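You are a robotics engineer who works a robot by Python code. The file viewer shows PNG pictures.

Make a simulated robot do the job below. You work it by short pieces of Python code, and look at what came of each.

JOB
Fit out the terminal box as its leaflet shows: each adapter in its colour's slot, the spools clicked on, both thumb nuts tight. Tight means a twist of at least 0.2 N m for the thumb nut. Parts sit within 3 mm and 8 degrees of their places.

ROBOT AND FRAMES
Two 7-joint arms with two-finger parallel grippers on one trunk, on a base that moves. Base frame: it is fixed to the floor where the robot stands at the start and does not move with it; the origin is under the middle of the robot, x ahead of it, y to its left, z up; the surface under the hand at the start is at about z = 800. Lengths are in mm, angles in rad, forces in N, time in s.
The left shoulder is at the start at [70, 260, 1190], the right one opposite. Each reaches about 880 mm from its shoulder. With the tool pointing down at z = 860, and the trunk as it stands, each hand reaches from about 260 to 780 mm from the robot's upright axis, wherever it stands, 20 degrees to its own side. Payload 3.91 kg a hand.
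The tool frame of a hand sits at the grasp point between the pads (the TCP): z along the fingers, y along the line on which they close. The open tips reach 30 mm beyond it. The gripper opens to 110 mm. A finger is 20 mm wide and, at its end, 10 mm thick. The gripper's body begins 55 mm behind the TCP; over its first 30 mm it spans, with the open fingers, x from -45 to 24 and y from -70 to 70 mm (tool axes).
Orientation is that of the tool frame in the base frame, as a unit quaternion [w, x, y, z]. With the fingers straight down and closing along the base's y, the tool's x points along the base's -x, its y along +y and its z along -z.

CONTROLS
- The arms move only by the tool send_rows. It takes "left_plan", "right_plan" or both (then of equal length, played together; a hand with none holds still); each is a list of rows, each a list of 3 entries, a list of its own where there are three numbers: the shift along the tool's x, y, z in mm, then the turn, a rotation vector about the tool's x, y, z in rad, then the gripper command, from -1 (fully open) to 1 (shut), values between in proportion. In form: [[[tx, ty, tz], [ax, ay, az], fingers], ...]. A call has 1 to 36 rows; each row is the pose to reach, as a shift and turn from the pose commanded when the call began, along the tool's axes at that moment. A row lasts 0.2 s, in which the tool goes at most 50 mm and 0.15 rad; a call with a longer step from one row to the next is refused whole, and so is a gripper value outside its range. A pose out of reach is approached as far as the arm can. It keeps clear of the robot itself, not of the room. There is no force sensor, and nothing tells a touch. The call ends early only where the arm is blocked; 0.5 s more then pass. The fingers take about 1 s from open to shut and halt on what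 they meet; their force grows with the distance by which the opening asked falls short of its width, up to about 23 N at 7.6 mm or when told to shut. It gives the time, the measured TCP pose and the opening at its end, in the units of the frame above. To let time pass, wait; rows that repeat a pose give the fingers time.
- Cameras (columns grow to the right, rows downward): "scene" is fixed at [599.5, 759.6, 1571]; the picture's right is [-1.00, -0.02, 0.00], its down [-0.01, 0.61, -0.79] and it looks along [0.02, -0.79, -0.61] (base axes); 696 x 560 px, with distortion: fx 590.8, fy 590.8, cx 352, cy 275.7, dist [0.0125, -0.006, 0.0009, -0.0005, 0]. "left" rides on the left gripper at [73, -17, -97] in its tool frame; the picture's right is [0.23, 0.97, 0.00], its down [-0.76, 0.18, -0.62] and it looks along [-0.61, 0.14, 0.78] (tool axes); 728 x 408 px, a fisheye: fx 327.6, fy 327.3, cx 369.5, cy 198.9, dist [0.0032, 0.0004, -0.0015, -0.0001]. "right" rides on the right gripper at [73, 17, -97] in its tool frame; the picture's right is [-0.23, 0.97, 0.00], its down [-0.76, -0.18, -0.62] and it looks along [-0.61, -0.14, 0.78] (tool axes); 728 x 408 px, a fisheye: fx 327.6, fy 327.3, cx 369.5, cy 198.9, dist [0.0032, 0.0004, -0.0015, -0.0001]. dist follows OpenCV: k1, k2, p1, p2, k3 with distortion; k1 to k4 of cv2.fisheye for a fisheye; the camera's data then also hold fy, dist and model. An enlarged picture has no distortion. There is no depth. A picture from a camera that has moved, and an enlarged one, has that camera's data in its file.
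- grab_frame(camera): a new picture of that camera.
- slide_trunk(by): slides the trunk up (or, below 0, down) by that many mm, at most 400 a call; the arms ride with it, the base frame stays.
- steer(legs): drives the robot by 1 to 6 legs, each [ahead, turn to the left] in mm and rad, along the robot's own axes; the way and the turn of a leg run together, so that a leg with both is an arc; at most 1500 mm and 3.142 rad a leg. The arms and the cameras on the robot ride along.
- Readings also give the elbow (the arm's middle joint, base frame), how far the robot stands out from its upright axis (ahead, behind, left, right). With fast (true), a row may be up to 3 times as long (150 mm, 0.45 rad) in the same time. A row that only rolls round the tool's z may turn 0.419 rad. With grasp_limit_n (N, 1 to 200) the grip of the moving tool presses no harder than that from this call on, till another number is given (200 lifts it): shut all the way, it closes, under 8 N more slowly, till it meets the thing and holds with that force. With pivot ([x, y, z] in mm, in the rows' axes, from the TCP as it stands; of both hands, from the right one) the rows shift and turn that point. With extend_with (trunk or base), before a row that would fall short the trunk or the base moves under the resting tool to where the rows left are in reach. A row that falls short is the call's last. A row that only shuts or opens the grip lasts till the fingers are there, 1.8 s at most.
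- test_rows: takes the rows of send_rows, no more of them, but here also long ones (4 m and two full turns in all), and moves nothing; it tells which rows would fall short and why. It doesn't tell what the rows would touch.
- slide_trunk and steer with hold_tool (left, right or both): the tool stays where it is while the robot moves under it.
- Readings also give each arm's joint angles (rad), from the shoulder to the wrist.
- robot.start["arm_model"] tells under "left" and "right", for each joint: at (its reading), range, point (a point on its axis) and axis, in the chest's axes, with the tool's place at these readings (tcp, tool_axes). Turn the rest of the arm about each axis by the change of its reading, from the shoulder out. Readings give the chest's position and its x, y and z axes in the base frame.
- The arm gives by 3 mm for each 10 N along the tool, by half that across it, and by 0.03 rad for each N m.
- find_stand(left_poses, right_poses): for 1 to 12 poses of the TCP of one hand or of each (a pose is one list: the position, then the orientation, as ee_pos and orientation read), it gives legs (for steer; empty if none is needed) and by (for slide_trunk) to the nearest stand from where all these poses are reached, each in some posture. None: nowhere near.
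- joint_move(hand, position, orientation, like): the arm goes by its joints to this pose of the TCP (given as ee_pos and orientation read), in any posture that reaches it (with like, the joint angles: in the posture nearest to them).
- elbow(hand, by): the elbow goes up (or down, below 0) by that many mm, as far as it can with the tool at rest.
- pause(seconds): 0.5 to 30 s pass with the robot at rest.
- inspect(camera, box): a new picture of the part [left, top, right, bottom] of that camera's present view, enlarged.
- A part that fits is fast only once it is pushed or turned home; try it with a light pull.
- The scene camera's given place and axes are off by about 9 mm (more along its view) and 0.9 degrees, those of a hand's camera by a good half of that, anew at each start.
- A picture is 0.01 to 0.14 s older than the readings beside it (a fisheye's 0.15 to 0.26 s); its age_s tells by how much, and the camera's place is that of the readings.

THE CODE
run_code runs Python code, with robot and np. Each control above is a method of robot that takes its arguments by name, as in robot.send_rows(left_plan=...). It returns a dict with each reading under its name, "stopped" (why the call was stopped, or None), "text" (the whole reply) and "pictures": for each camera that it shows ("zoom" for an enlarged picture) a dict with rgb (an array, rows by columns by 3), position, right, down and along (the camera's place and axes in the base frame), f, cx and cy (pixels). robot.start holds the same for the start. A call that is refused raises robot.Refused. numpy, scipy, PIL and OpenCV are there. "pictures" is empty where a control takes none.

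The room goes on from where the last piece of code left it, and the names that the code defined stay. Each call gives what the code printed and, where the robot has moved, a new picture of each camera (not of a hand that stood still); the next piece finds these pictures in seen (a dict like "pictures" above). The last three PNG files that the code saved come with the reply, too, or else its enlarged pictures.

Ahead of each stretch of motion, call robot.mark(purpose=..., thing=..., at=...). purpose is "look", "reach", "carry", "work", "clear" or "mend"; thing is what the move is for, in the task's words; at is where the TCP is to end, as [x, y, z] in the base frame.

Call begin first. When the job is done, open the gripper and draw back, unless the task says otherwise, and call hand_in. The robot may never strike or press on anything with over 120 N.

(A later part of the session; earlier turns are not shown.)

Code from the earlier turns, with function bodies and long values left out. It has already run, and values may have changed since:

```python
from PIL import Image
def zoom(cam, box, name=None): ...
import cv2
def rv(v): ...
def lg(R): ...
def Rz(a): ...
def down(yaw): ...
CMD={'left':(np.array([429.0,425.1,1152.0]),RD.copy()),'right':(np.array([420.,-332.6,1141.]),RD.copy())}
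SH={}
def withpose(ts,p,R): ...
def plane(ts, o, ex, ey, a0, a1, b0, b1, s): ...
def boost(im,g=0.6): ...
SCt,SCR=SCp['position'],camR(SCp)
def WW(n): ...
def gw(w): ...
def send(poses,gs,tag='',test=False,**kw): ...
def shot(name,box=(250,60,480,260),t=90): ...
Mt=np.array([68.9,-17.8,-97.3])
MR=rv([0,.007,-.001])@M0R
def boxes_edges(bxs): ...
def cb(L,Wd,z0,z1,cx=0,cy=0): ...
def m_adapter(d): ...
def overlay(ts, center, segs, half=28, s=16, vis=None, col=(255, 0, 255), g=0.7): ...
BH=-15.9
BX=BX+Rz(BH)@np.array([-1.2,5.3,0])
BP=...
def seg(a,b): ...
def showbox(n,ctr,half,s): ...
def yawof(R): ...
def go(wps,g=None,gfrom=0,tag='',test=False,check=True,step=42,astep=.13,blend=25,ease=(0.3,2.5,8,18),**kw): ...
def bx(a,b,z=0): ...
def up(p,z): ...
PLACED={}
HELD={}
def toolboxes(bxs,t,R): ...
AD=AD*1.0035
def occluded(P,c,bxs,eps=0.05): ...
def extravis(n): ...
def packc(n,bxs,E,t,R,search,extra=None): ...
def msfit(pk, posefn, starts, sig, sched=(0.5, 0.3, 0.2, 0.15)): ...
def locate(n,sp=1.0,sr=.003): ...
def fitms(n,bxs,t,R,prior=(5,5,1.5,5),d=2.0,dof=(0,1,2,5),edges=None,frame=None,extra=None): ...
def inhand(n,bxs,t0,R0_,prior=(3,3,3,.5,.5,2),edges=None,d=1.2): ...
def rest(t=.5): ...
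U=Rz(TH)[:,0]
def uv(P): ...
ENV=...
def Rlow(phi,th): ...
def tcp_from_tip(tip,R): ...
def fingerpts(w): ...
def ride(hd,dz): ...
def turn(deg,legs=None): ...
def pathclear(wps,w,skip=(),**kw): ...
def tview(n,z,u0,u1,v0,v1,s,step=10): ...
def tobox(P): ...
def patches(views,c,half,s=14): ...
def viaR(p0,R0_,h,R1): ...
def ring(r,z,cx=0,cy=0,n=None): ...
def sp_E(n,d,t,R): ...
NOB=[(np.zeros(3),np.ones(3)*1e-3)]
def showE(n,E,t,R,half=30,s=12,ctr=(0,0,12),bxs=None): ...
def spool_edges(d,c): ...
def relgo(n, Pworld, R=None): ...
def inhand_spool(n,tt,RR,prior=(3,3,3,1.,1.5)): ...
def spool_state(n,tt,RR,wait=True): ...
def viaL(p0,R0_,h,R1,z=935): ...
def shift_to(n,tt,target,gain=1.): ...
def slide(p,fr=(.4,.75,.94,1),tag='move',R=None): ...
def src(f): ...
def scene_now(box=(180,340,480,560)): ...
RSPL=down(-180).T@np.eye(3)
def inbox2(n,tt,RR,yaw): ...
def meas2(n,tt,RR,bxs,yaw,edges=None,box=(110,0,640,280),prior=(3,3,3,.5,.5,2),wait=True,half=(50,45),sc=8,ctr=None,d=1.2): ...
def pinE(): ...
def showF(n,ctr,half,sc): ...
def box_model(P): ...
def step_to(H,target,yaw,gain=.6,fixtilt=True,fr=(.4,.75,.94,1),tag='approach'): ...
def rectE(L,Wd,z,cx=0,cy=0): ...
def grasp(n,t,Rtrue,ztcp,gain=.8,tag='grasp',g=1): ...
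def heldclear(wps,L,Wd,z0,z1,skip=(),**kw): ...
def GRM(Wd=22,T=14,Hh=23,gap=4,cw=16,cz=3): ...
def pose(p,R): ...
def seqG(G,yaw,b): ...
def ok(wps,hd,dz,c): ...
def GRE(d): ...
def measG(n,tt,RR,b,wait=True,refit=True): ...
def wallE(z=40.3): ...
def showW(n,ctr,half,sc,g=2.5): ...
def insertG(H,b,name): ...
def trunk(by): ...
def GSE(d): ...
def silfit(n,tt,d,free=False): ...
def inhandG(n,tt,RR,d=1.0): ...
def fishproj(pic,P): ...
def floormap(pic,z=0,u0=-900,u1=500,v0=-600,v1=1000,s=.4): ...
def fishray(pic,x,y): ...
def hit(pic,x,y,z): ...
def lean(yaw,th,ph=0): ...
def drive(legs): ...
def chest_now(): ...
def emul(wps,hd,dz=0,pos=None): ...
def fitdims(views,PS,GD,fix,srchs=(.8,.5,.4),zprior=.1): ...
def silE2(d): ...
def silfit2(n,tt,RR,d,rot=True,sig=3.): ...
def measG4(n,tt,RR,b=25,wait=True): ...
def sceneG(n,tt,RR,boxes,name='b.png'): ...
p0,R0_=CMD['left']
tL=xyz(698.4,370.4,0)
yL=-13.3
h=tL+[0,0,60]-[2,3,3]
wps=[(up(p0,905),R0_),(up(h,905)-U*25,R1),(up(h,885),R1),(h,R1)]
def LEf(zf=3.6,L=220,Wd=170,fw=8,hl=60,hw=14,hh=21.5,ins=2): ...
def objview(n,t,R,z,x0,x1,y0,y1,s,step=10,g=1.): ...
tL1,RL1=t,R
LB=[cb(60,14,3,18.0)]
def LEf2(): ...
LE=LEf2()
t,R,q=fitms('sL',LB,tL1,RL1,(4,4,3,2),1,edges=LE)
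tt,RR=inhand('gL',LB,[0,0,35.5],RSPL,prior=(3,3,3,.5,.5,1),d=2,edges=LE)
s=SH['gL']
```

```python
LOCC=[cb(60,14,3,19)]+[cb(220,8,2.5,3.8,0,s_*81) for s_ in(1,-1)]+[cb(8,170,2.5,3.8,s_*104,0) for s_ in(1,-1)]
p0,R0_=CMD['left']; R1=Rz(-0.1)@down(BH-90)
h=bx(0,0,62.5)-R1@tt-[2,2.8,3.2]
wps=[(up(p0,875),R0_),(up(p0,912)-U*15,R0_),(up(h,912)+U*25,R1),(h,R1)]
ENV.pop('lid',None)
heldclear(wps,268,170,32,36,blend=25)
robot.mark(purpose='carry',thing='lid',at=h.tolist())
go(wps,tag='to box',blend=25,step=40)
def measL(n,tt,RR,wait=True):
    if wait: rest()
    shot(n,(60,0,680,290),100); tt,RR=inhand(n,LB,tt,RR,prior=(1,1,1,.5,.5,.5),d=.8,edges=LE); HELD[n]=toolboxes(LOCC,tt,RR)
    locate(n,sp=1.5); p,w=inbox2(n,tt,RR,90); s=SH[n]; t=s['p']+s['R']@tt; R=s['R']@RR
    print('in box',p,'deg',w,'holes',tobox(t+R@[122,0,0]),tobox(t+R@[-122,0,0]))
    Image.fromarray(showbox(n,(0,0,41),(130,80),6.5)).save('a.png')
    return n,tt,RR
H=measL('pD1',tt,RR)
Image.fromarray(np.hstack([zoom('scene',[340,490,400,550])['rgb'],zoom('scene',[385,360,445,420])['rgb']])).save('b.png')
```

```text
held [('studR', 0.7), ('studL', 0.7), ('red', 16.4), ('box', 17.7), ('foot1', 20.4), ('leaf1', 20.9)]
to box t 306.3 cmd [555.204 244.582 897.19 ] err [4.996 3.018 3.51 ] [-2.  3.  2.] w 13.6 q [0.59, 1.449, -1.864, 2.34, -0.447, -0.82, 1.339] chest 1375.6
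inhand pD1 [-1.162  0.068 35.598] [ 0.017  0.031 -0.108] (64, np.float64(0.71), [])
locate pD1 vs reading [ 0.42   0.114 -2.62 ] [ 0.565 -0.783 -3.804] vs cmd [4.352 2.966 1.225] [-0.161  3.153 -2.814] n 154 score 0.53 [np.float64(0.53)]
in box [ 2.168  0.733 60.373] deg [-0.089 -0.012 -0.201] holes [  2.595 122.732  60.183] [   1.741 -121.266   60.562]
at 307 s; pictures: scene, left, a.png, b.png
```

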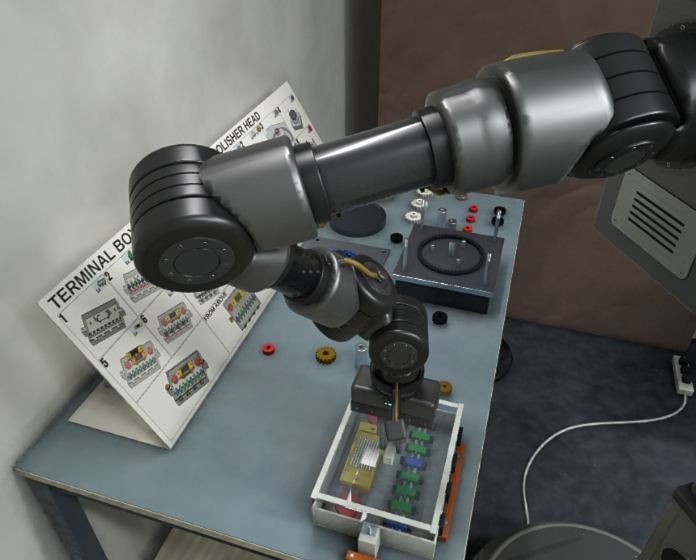

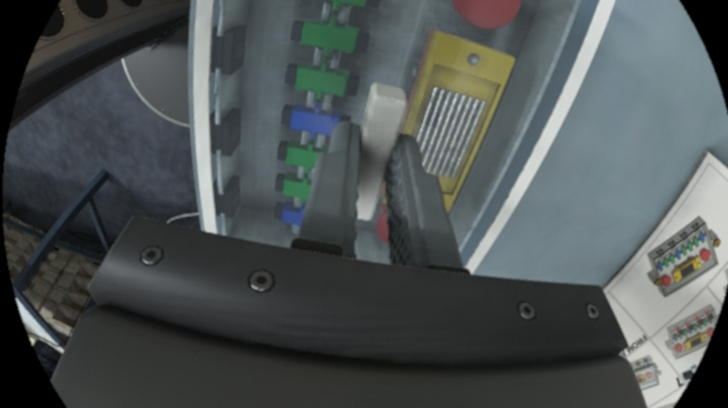

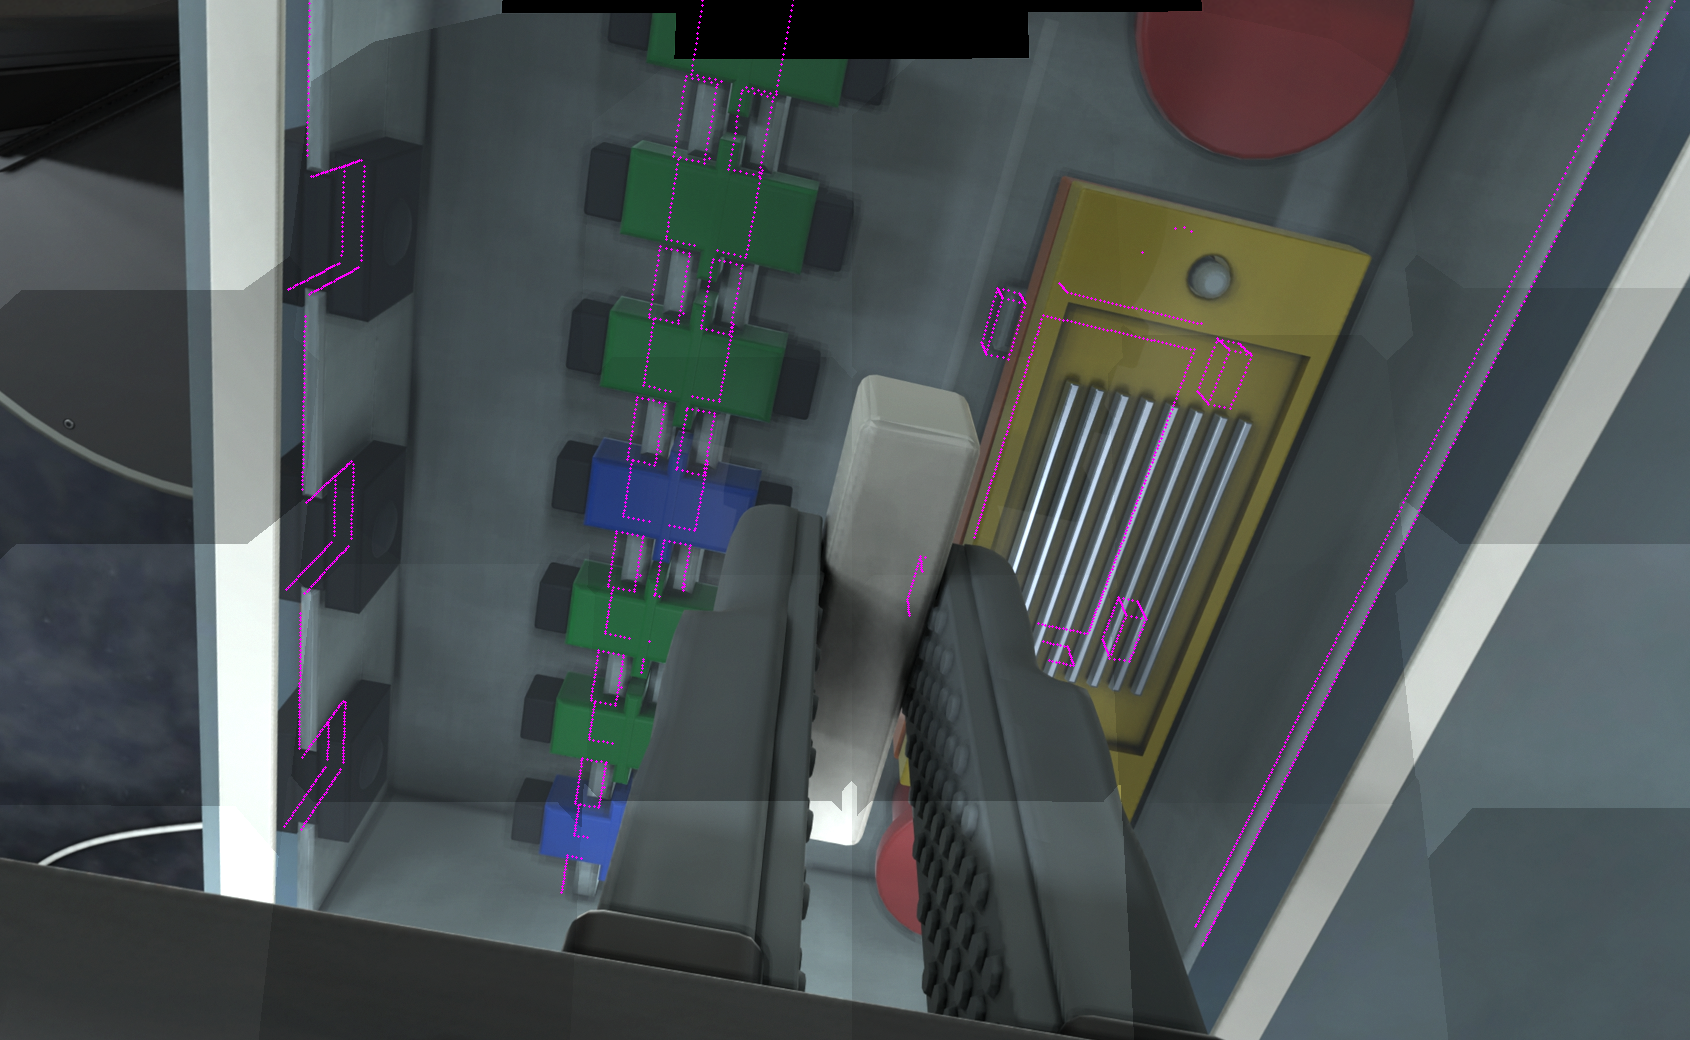

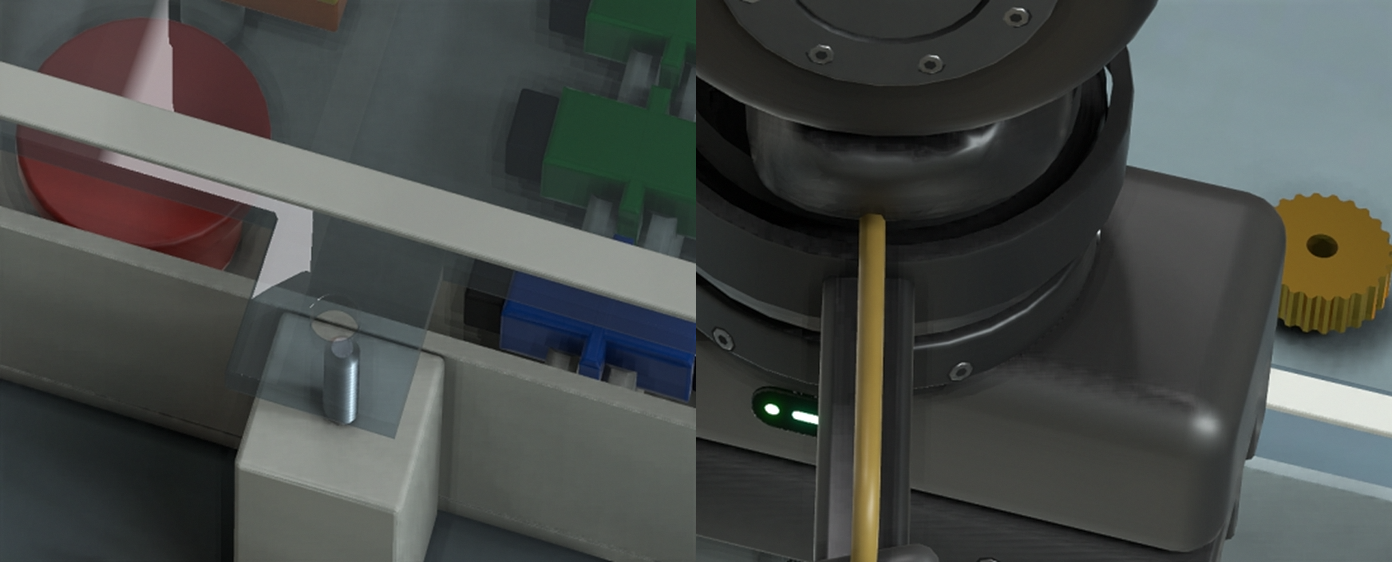

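```python
def locate2(n,E=None,sp=1.5,sr=.003,search=3.5,B=None):
    s=SH[n]; B0,E0=box_model(BP); B=B0 if B is None else B; E=E0 if E is None else E; R=Rz(BH); s['p'],s['R']=s['p0'].copy(),s['R0'].copy()
    def pf(x): RR=rv(x[3:]/100)@s['R0']; return BX,R,s['p0']+x[:3]+RR@Mt,RR@MR
    pk=packc(n,B,E,BX,R,search,extravis(n)); sig=[sp]*3+[100*sr]*3
    st=[np.r_[R@[a,b,z],0,0,-.4] for a in(-2,-.7,.7,2) for b in(-1.5,0,1.5) for z in(-2,0,2)]
    o,tot=msfit(pk,pf,st,sig,(.7,.4,.25,.15)); x=o[0][1]; s['p']=s['p0']+x[:3]; s['R']=rv(x[3:]/100)@s['R0']
    seen_=[]
    for a,y in o:
        if all(np.linalg.norm(y[:3]-z[:3])>.4 for _,z in seen_): seen_.append((a,y))
    for a,y in seen_[:3]: print('  ',round(a/tot,2),y[:3],10*y[3:])
    pk=packc(n,B,E,BX,R,1.2,extravis(n)); o2,tot2=msfit(pk,pf,[x],sig,(.25,.15)); x=o2[0][1]; s['p']=s['p0']+x[:3]; s['R']=rv(x[3:]/100)@s['R0']
    print('locate',n,'vs reading',x[:3],10*x[3:],'vs cmd',s['p']-s['cmd'][0],1e3*lg(s['R']@s['cmd'][1].T),'n',len(pk[1]),'score',round(o[0][0]/tot,2))
print(m_adapter(AD))
# edges seen through the lid: wall tops, pin tops, tray outline
EW=wallE()+[seg([a,-107,41],[a,107,41]) for a in(82,85)]+[seg([-82,b,41],[82,b,41]) for b in(107,110,-107,-110)]
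ET=rectE(44,108,35.9,42.2,0)+rectE(38,76,35.9,42.2,0)
ADB=[(lo+[-29.9,(k-3.5)*25,0],hi+[-29.9,(k-3.5)*25,0]) for k in range(8) for lo,hi in [(np.zeros(3),np.zeros(3))]]
print({k:(v[0][0],v[0][1]) if len(v[0]) else None for k,v in list(PLACED.items())[:1]})
locate2('pD1')
locate2('pD1',E=EW+ET,B=NOB)
def showE2(n,E,ctr,half,sc,g=.8):
    R=Rz(BH); return overlay(WW(n),bx(*ctr),[(BX+R@a,BX+R@b) for a,b in E],half,sc,None,g=g)
Image.fromarray(showE2('pD1',EW+ET,(0,0,41),(130,80),6.5)).save('a.png')
print(inbox2(*H,90))
```

```text
[(array([-13.978,  -6.321,   0.   ]), array([13.978,  6.321,  9.646])), (array([ -1.448, -10.442,   0.   ]), array([ 1.448, 10.442,  9.646])), (array([-19.885,  -4.875,   0.948]), array([19.885,  4.875,  8.668]))]
{'ad5': ((array([-43.878, -18.821,  17.   ]), array([-15.922,  -6.179,  26.646])), (array([-31.348, -22.942,  17.   ]), array([-28.452,  -2.058,  26.646])))}
   0.55 [ 0.7    0.78  -2.673] [-0.299 -0.146 -5.085]
   0.55 [ 0.433 -0.186 -2.673] [-0.343 -0.094 -5.084]
   0.43 [-1.14   0.848 -0.561] [-4.858 -2.477 -7.61 ]
locate pD1 vs reading [ 0.421  0.11  -2.621] [ 0.575 -0.772 -3.829] vs cmd [4.353 2.961 1.224] [-0.151  3.164 -2.839] n 153 score 0.55
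   0.63 [ 0.477 -0.134 -2.759] [-0.295 -0.304 -4.724]
   0.53 [-1.166  0.328  0.003] [-0.226  0.66  -4.884]
   0.51 [ 1.172 -0.33  -1.047] [-2.88   0.044 -3.507]
locate pD1 vs reading [ 0.453 -0.127 -2.681] [ 0.236 -0.127 -3.818] vs cmd [4.386 2.724 1.164] [-0.49   3.809 -2.828] n 63 score 0.63
(array([ 2.247,  0.492, 60.313]), array([-0.117,  0.019, -0.201]))
at 307 s; pictures: a.png
```

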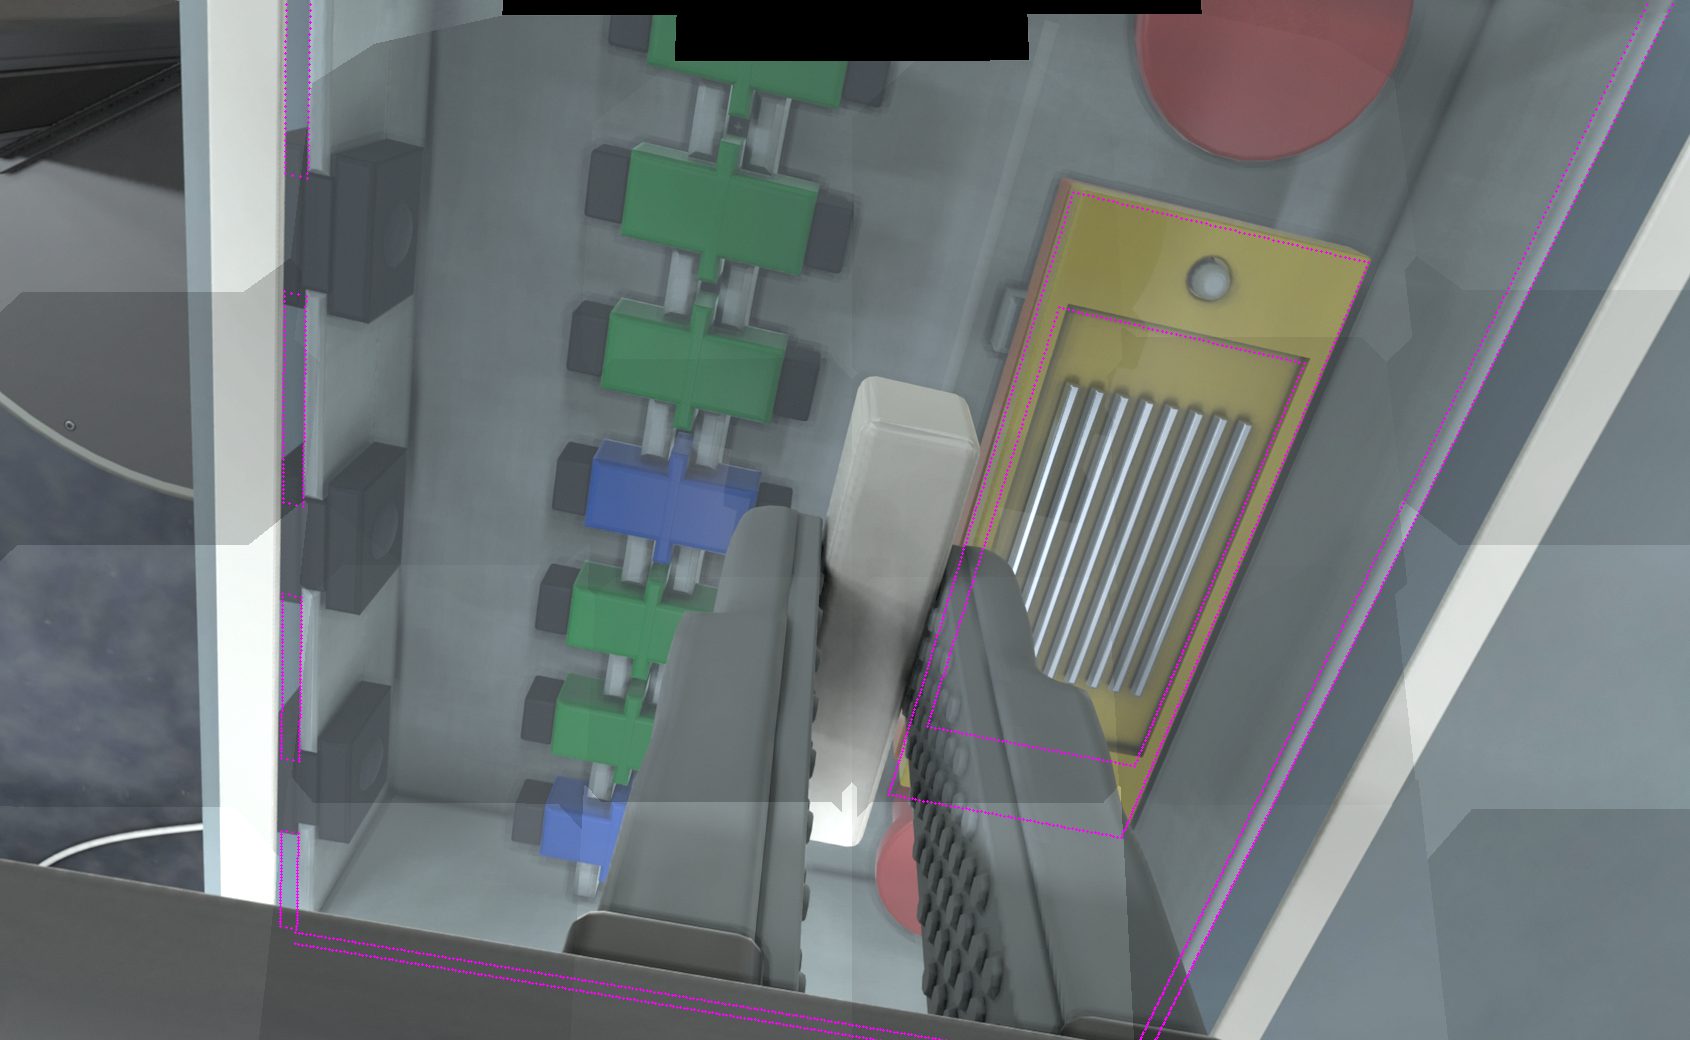

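```python
EA=sum([rectE(27.96,12.64,26.6,-29.9,(k-3.5)*25) for k in range(8)],[])
ELID=EW+ET+EA
def locate3(n,x0=None,E=ELID,sp=1.5,sr=.004):
    s=SH[n]; R=Rz(BH); s['p'],s['R']=s['p0'].copy(),s['R0'].copy(); x0=np.array([-.9,.6,0,.1,0,-.4]) if x0 is None else x0
    def pf(x): RR=rv(x[3:]/100)@s['R0']; return BX,R,s['p0']+x[:3]+RR@Mt,RR@MR
    def setp(x): s['p']=s['p0']+x[:3]; s['R']=rv(x[3:]/100)@s['R0']
    setp(x0); hb=np.array(HELD[n][:1]); ex=lambda P: not occluded(s['R'].T@(P-s['p']),Mt,hb,-.8)
    pk=packc(n,NOB,E,BX,R,2.2,ex); sig=[sp]*3+[100*sr]*3
    st=[x0+np.r_[R@[a,b,z],0,0,0] for a in(-.8,0,.8) for b in(-.8,0,.8) for z in(-.7,.7)]
    o,tot=msfit(pk,pf,st,sig,(.5,.35,.25,.15)); x=o[0][1]; setp(x)
    seen_=[]
    for a,y in o:
        if all(np.linalg.norm(y[:3]-z[:3])>.4 for _,z in seen_): seen_.append((a,y))
    for a,y in seen_[:3]: print('  ',round(a/tot,2),y[:3],10*y[3:])
    pk=packc(n,NOB,E,BX,R,1.0,ex); o2,tot2=msfit(pk,pf,[x],sig,(.25,.15)); x=o2[0][1]; setp(x)
    print('locate',n,'vs reading',x[:3],10*x[3:],'vs cmd',s['p']-s['cmd'][0],1e3*lg(s['R']@s['cmd'][1].T),'n',len(pk[1]),'score',round(o2[0][0]/tot2,2))
def lidrep(n,tt,RR):
    p,w=inbox2(n,tt,RR,90); s=SH[n]; t=s['p']+s['R']@tt; R=s['R']@RR
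    print('in box',p,'deg',w,'holes',tobox(t+R@[122,0,0]),tobox(t+R@[-122,0,0]))
    Image.fromarray(showE2(n,ELID,(0,0,41),(130,80),6.5)).save('a.png')
    SN=withpose([zoom('scene',[345,500,395,550])],SCt,SCR); Rb=Rz(BH)
    segs=[(t+R@a,t+R@b) for a,b in ring(3.45,0,122,0,14)+ring(3.45,3,122,0,14)+rectE(24,24,3,122,0)]+[(BX+Rb@a,BX+Rb@b) for a,b in ring(2.5,41,0,122,10)+ring(1.9,57,0,122,10)+rectE(24,24,40.9,0,122)]
    im=overlay(SN,bx(0,122,52),segs,(22,22),22,None,g=.8); im2=overlay(SN,bx(0,122,52),[],(22,22),22,None,g=.8)
    Image.fromarray(np.hstack([im,im2])).save('b.png')
locate3('pD1'); lidrep(*H)
```

```text
0.65 [-1.443 -0.023 -0.053] [ 1.662 -1.39  -5.801]
locate pD1 vs reading [-1.333 -0.053 -0.159] [ 1.168 -0.689 -5.775] vs cmd [2.6   2.799 3.686] [ 0.446  3.247 -4.783] n 363 score 0.66
in box [ 0.515  0.118 62.833] deg [-0.057  0.003 -0.314] holes [  1.183 122.116  62.712] [  -0.153 -121.88    62.955]
at 307 s; pictures: a.png, b.png
```

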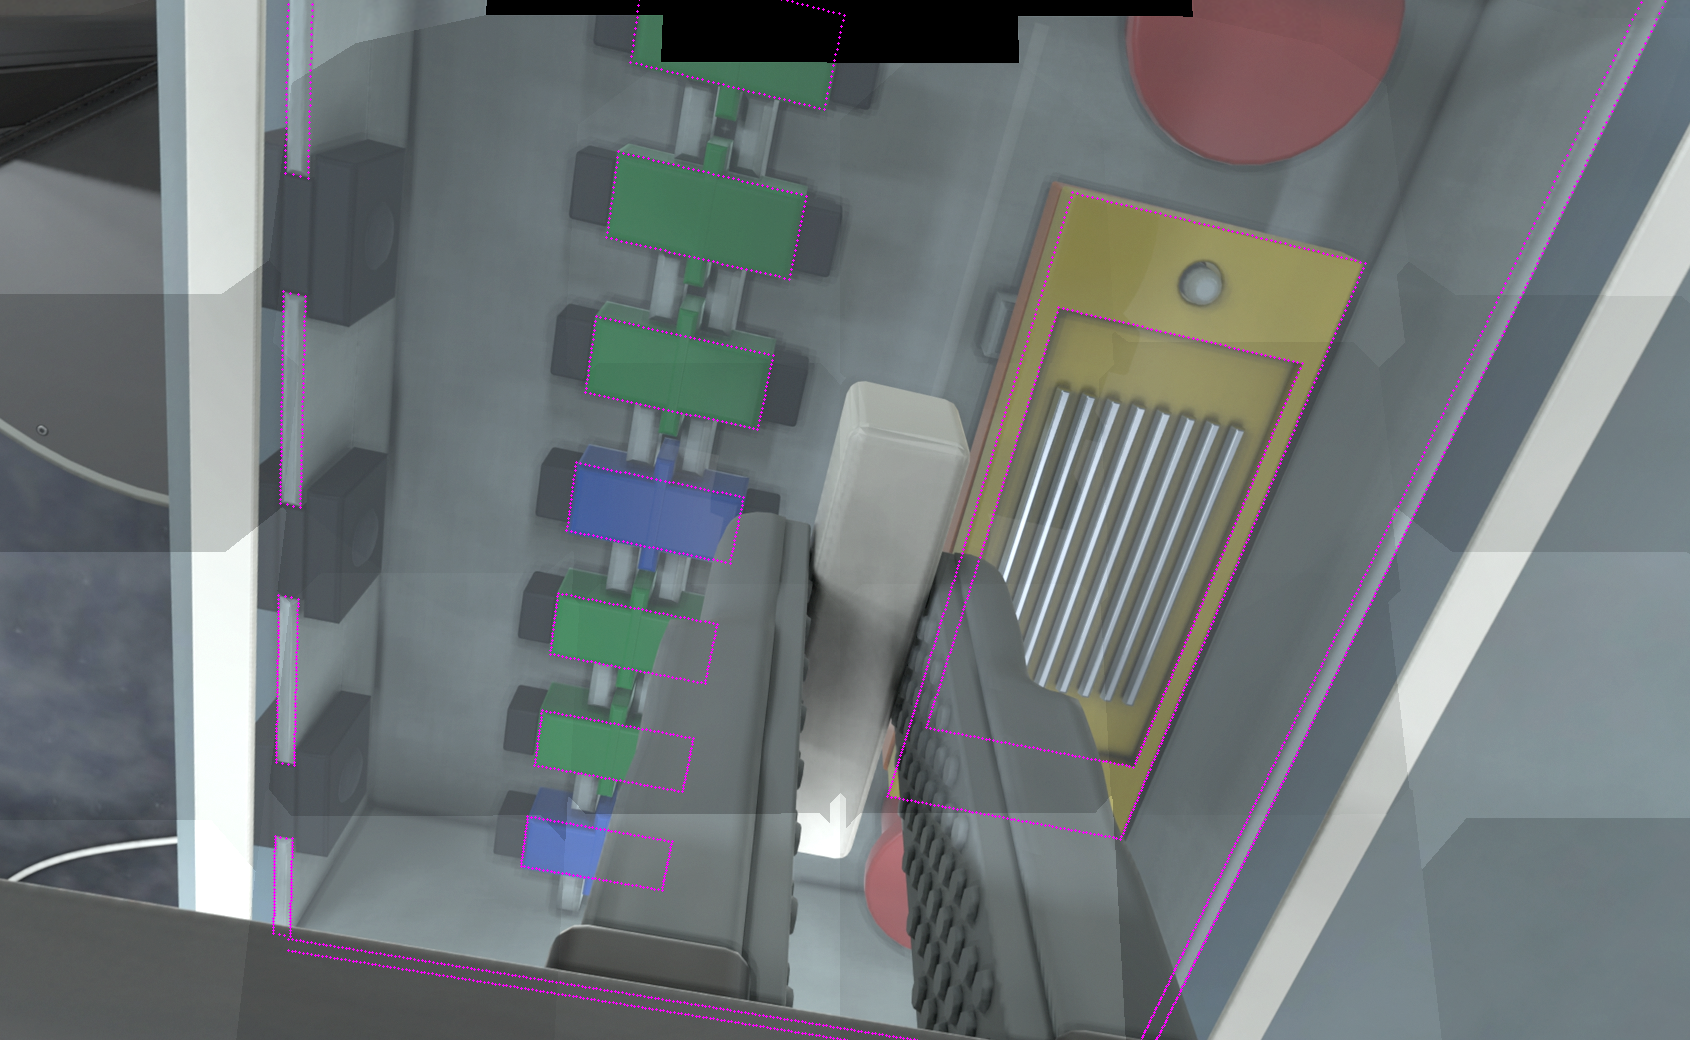

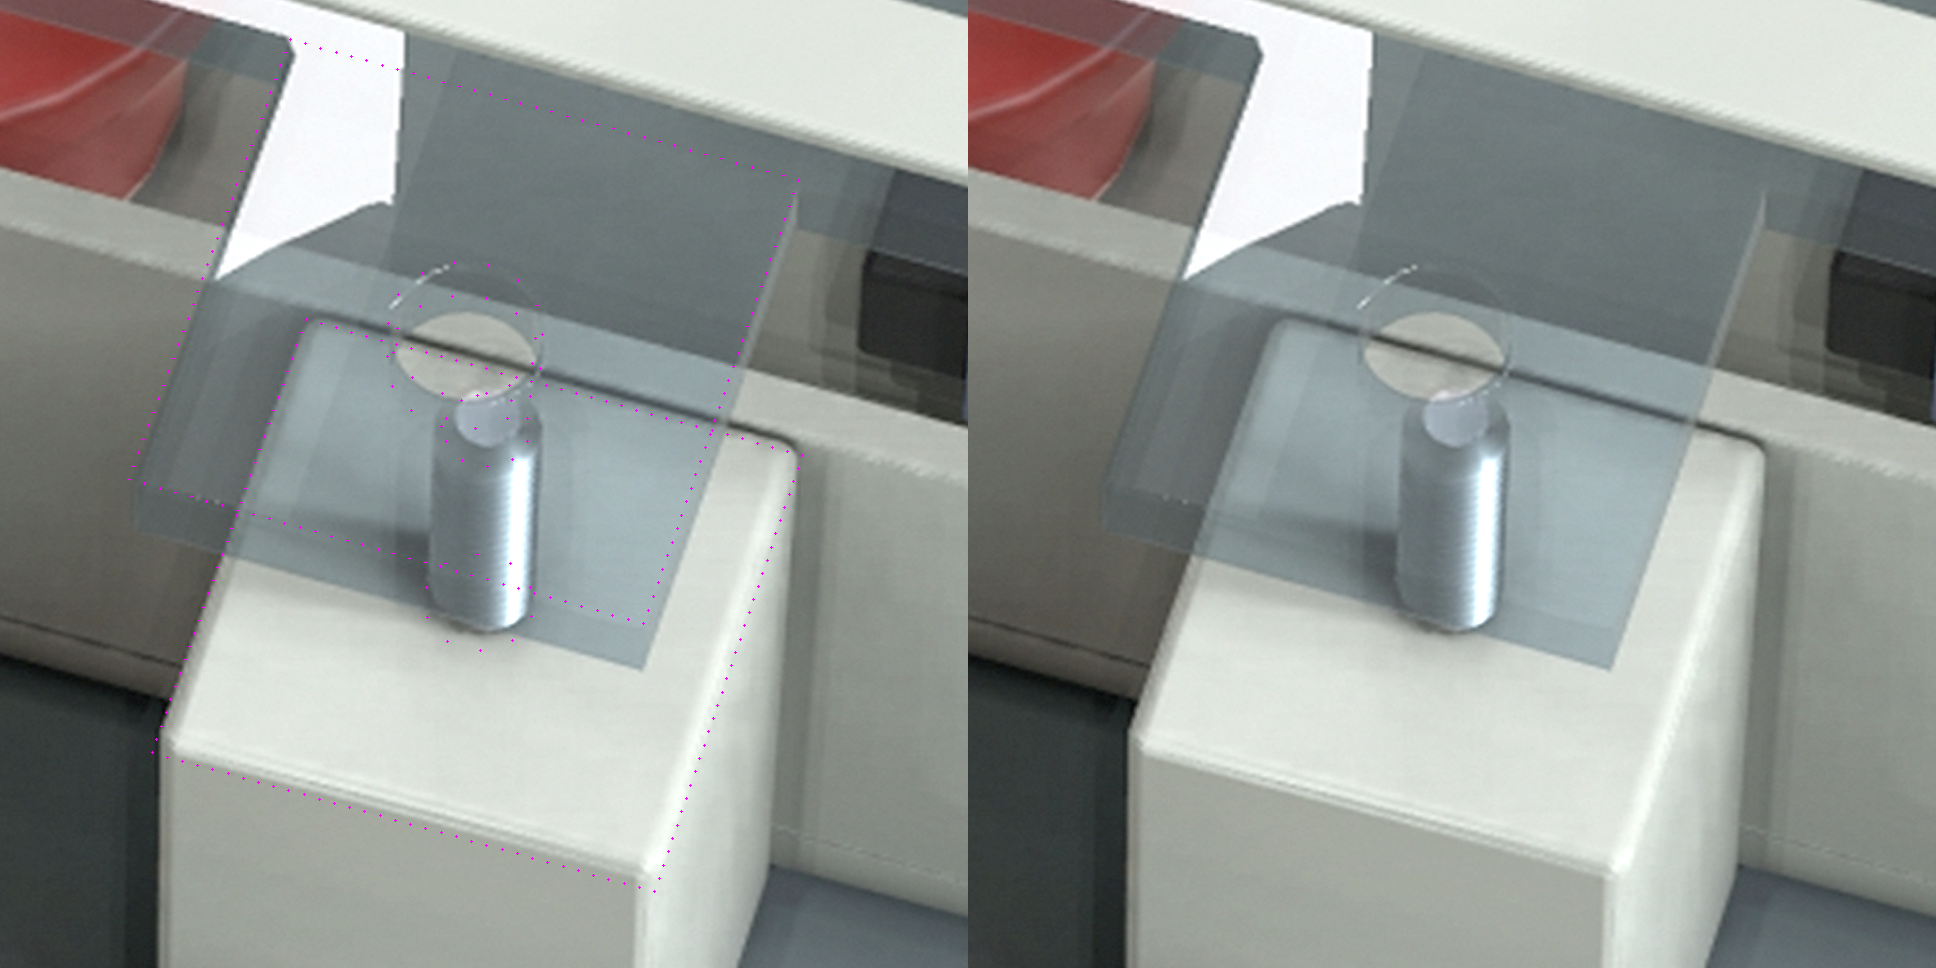

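```python
def measL(n,tt,RR,wait=True):
    if wait: rest()
    shot(n,(60,0,680,290),100); tt,RR=inhand(n,LB,tt,RR,prior=(1,1,1,.5,.5,.5),d=.8,edges=LE); HELD[n]=toolboxes(LOCC,tt,RR)
    locate3(n); lidrep(n,tt,RR); return n,tt,RR
robot.mark(purpose='carry',thing='lid',at=(bx(0,0,58.8)+[0,0,35.5]).tolist())
step_to(H,(0,0,58.8),90,.6,fixtilt=False,fr=(.5,.9,1))
H=measL('pD2',H[1],H[2])
```

```text
move [-0.534  0.028 -4.033] [0.    0.    0.314]
approach t 307.6 cmd [554.884 244.598 893.157] err [3.016 3.302 3.643] [ 1. -4.  2.] w 13.6 q [0.583, 1.435, -1.866, 2.334, -0.438, -0.836, 1.346] chest 1375.6
inhand pD2 [-1.161  0.074 35.598] [ 0.012  0.015 -0.024] (64, np.float64(0.71), [])
   0.62 [-1.09  -0.047  0.022] [ 0.807 -1.824 -5.012]
   0.47 [-1.355 -0.471 -1.046] [  2.147 -10.22   -0.849]
   0.47 [-1.196 -0.365 -1.428] [ -1.483 -10.16   -1.918]
locate pD2 vs reading [-0.955 -0.052 -0.143] [-0.252 -1.073 -5.289] vs cmd [1.867 2.557 3.844] [-0.238 -4.95  -2.086] n 339 score 0.65
in box [-0.134 -0.327 58.957] deg [ 0.047 -0.448  0.178] holes [ -0.513 121.672  59.056] [   0.245 -122.327   58.858]
at 308 s; pictures: scene, left, a.png, b.png
```

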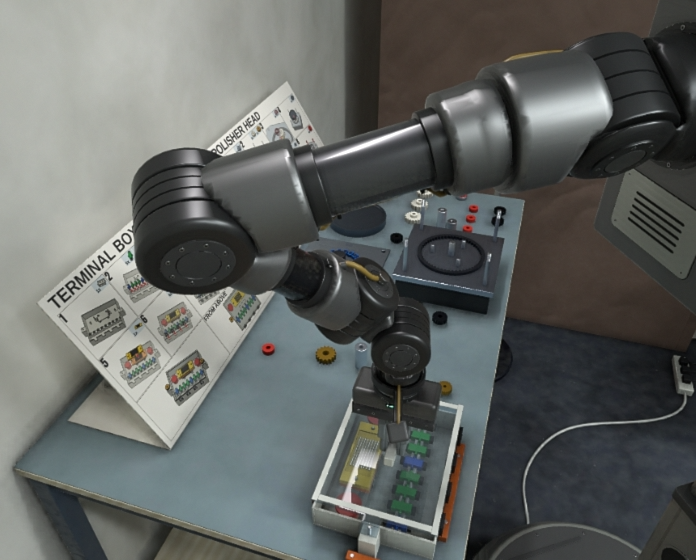

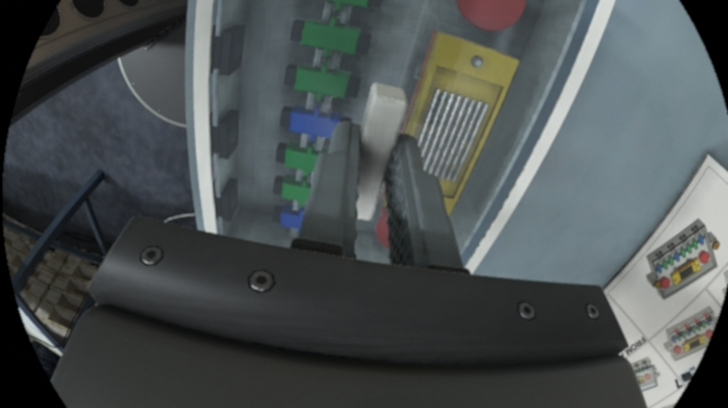

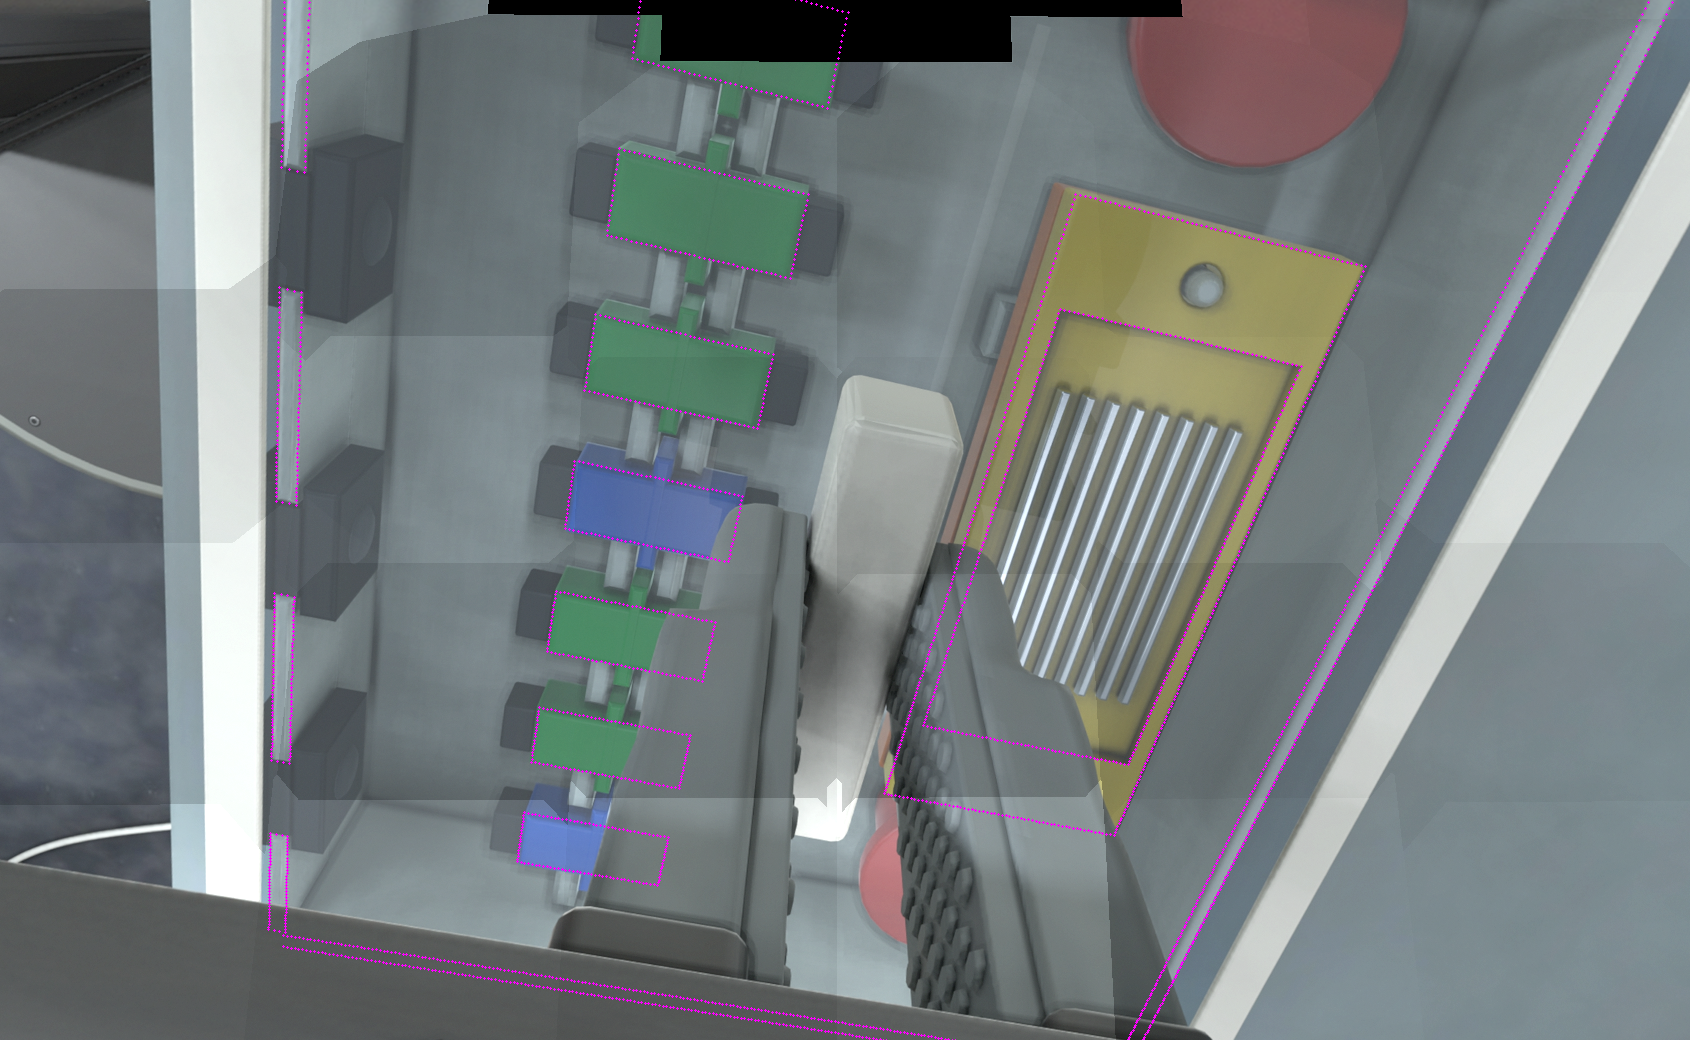

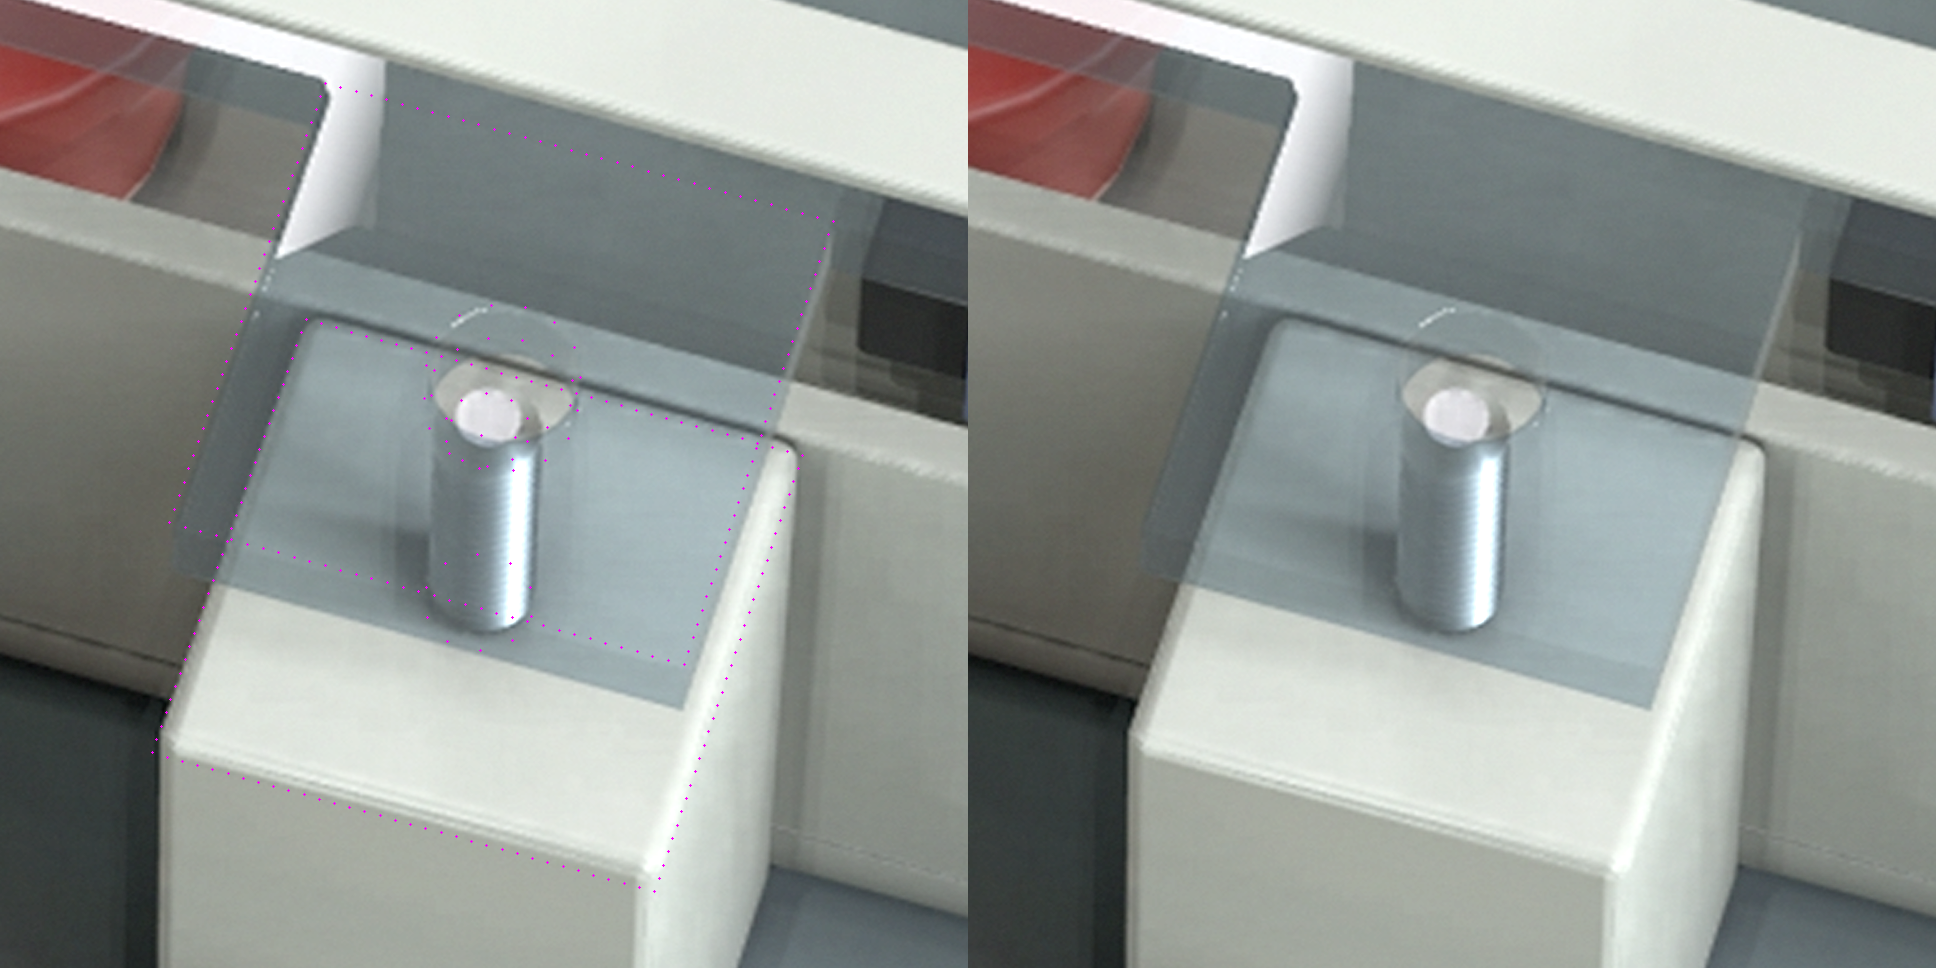

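```python
robot.mark(purpose='carry',thing='lid onto the studs',at=(bx(0,0,41)+[0,0,35.5]).tolist())
step_to(H,(0.1,0,53),90,1.,fixtilt=False,fr=(.1,.35,.7,1),tag='start')
H=measL('pD3',H[1],H[2])
b_,w_=inbox2(*H,90)
if b_[2]<54.3 and abs(w_[0])<.5:
    step_to(H,(0.1,0,40.2),90,.6,fixtilt=False,fr=(.25,.6,.85,.97,1),tag='lower')
    H=measL('pD4',H[1],H[2])
```

```text
move [ 0.318  0.252 -5.957] [ 0.     0.    -0.178]
start t 309.1 cmd [555.201 244.85  887.199] err [2.599 1.85  3.101] [ 1. -4.  5.] w 13.6 q [0.569, 1.422, -1.869, 2.311, -0.412, -0.831, 1.328] chest 1375.6
inhand pD3 [-1.154  0.074 35.581] [ 0.001  0.007 -0.023] (64, np.float64(0.7), [])
   0.51 [-0.137  0.611 -0.865] [-3.879 -7.346 -3.257]
   0.48 [-0.219  0.346 -0.572] [ 2.535 -7.449 -1.418]
   0.46 [-1.968  1.134 -0.642] [-0.448  3.417 -4.524]
locate pD3 vs reading [-0.103  0.525 -0.534] [-0.573 -5.275 -2.869] vs cmd [2.11  2.568 2.433] [ 0.124 -9.64   3.035] n 340 score 0.64
in box [ 0.493  0.143 51.606] deg [ 0.148 -0.7    0.316] holes [ -0.182 122.14   51.916] [   1.169 -121.855   51.296]
move [ -0.411  -0.03  -11.406] [ 0.     0.    -0.317]
lower t 310.9 cmd [554.954 244.832 875.794] err [2.746 2.968 4.706] [ 1. -2.  3.] w 13.6 q [0.552, 1.405, -1.871, 2.281, -0.377, -0.82, 1.295] chest 1375.7
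inhand pD4 [-1.148 -0.022 35.57 ] [ 0.352 -0.003 -0.136] (65, np.float64(0.7), [])
   0.5 [-0.603 -0.355 -0.403] [-2.532 -0.888 -3.95 ]
   0.48 [-3.023  0.417 -0.479] [-3.588  1.858 -5.715]
   0.46 [-0.847 -0.442  0.046] [ 3.46  -3.048 -2.511]
locate pD4 vs reading [-0.637 -0.358 -0.361] [-2.023 -1.446 -3.843] vs cmd [2.438 3.006 4.533] [-0.482 -3.943 -0.198] n 322 score 0.66
in box [ 0.162  0.499 42.311] deg [ 0.024 -0.043 -0.05 ] holes [  0.269 122.499  42.363] [   0.055 -121.501   42.26 ]
at 311 s; pictures: scene, left, a.png, b.png
```

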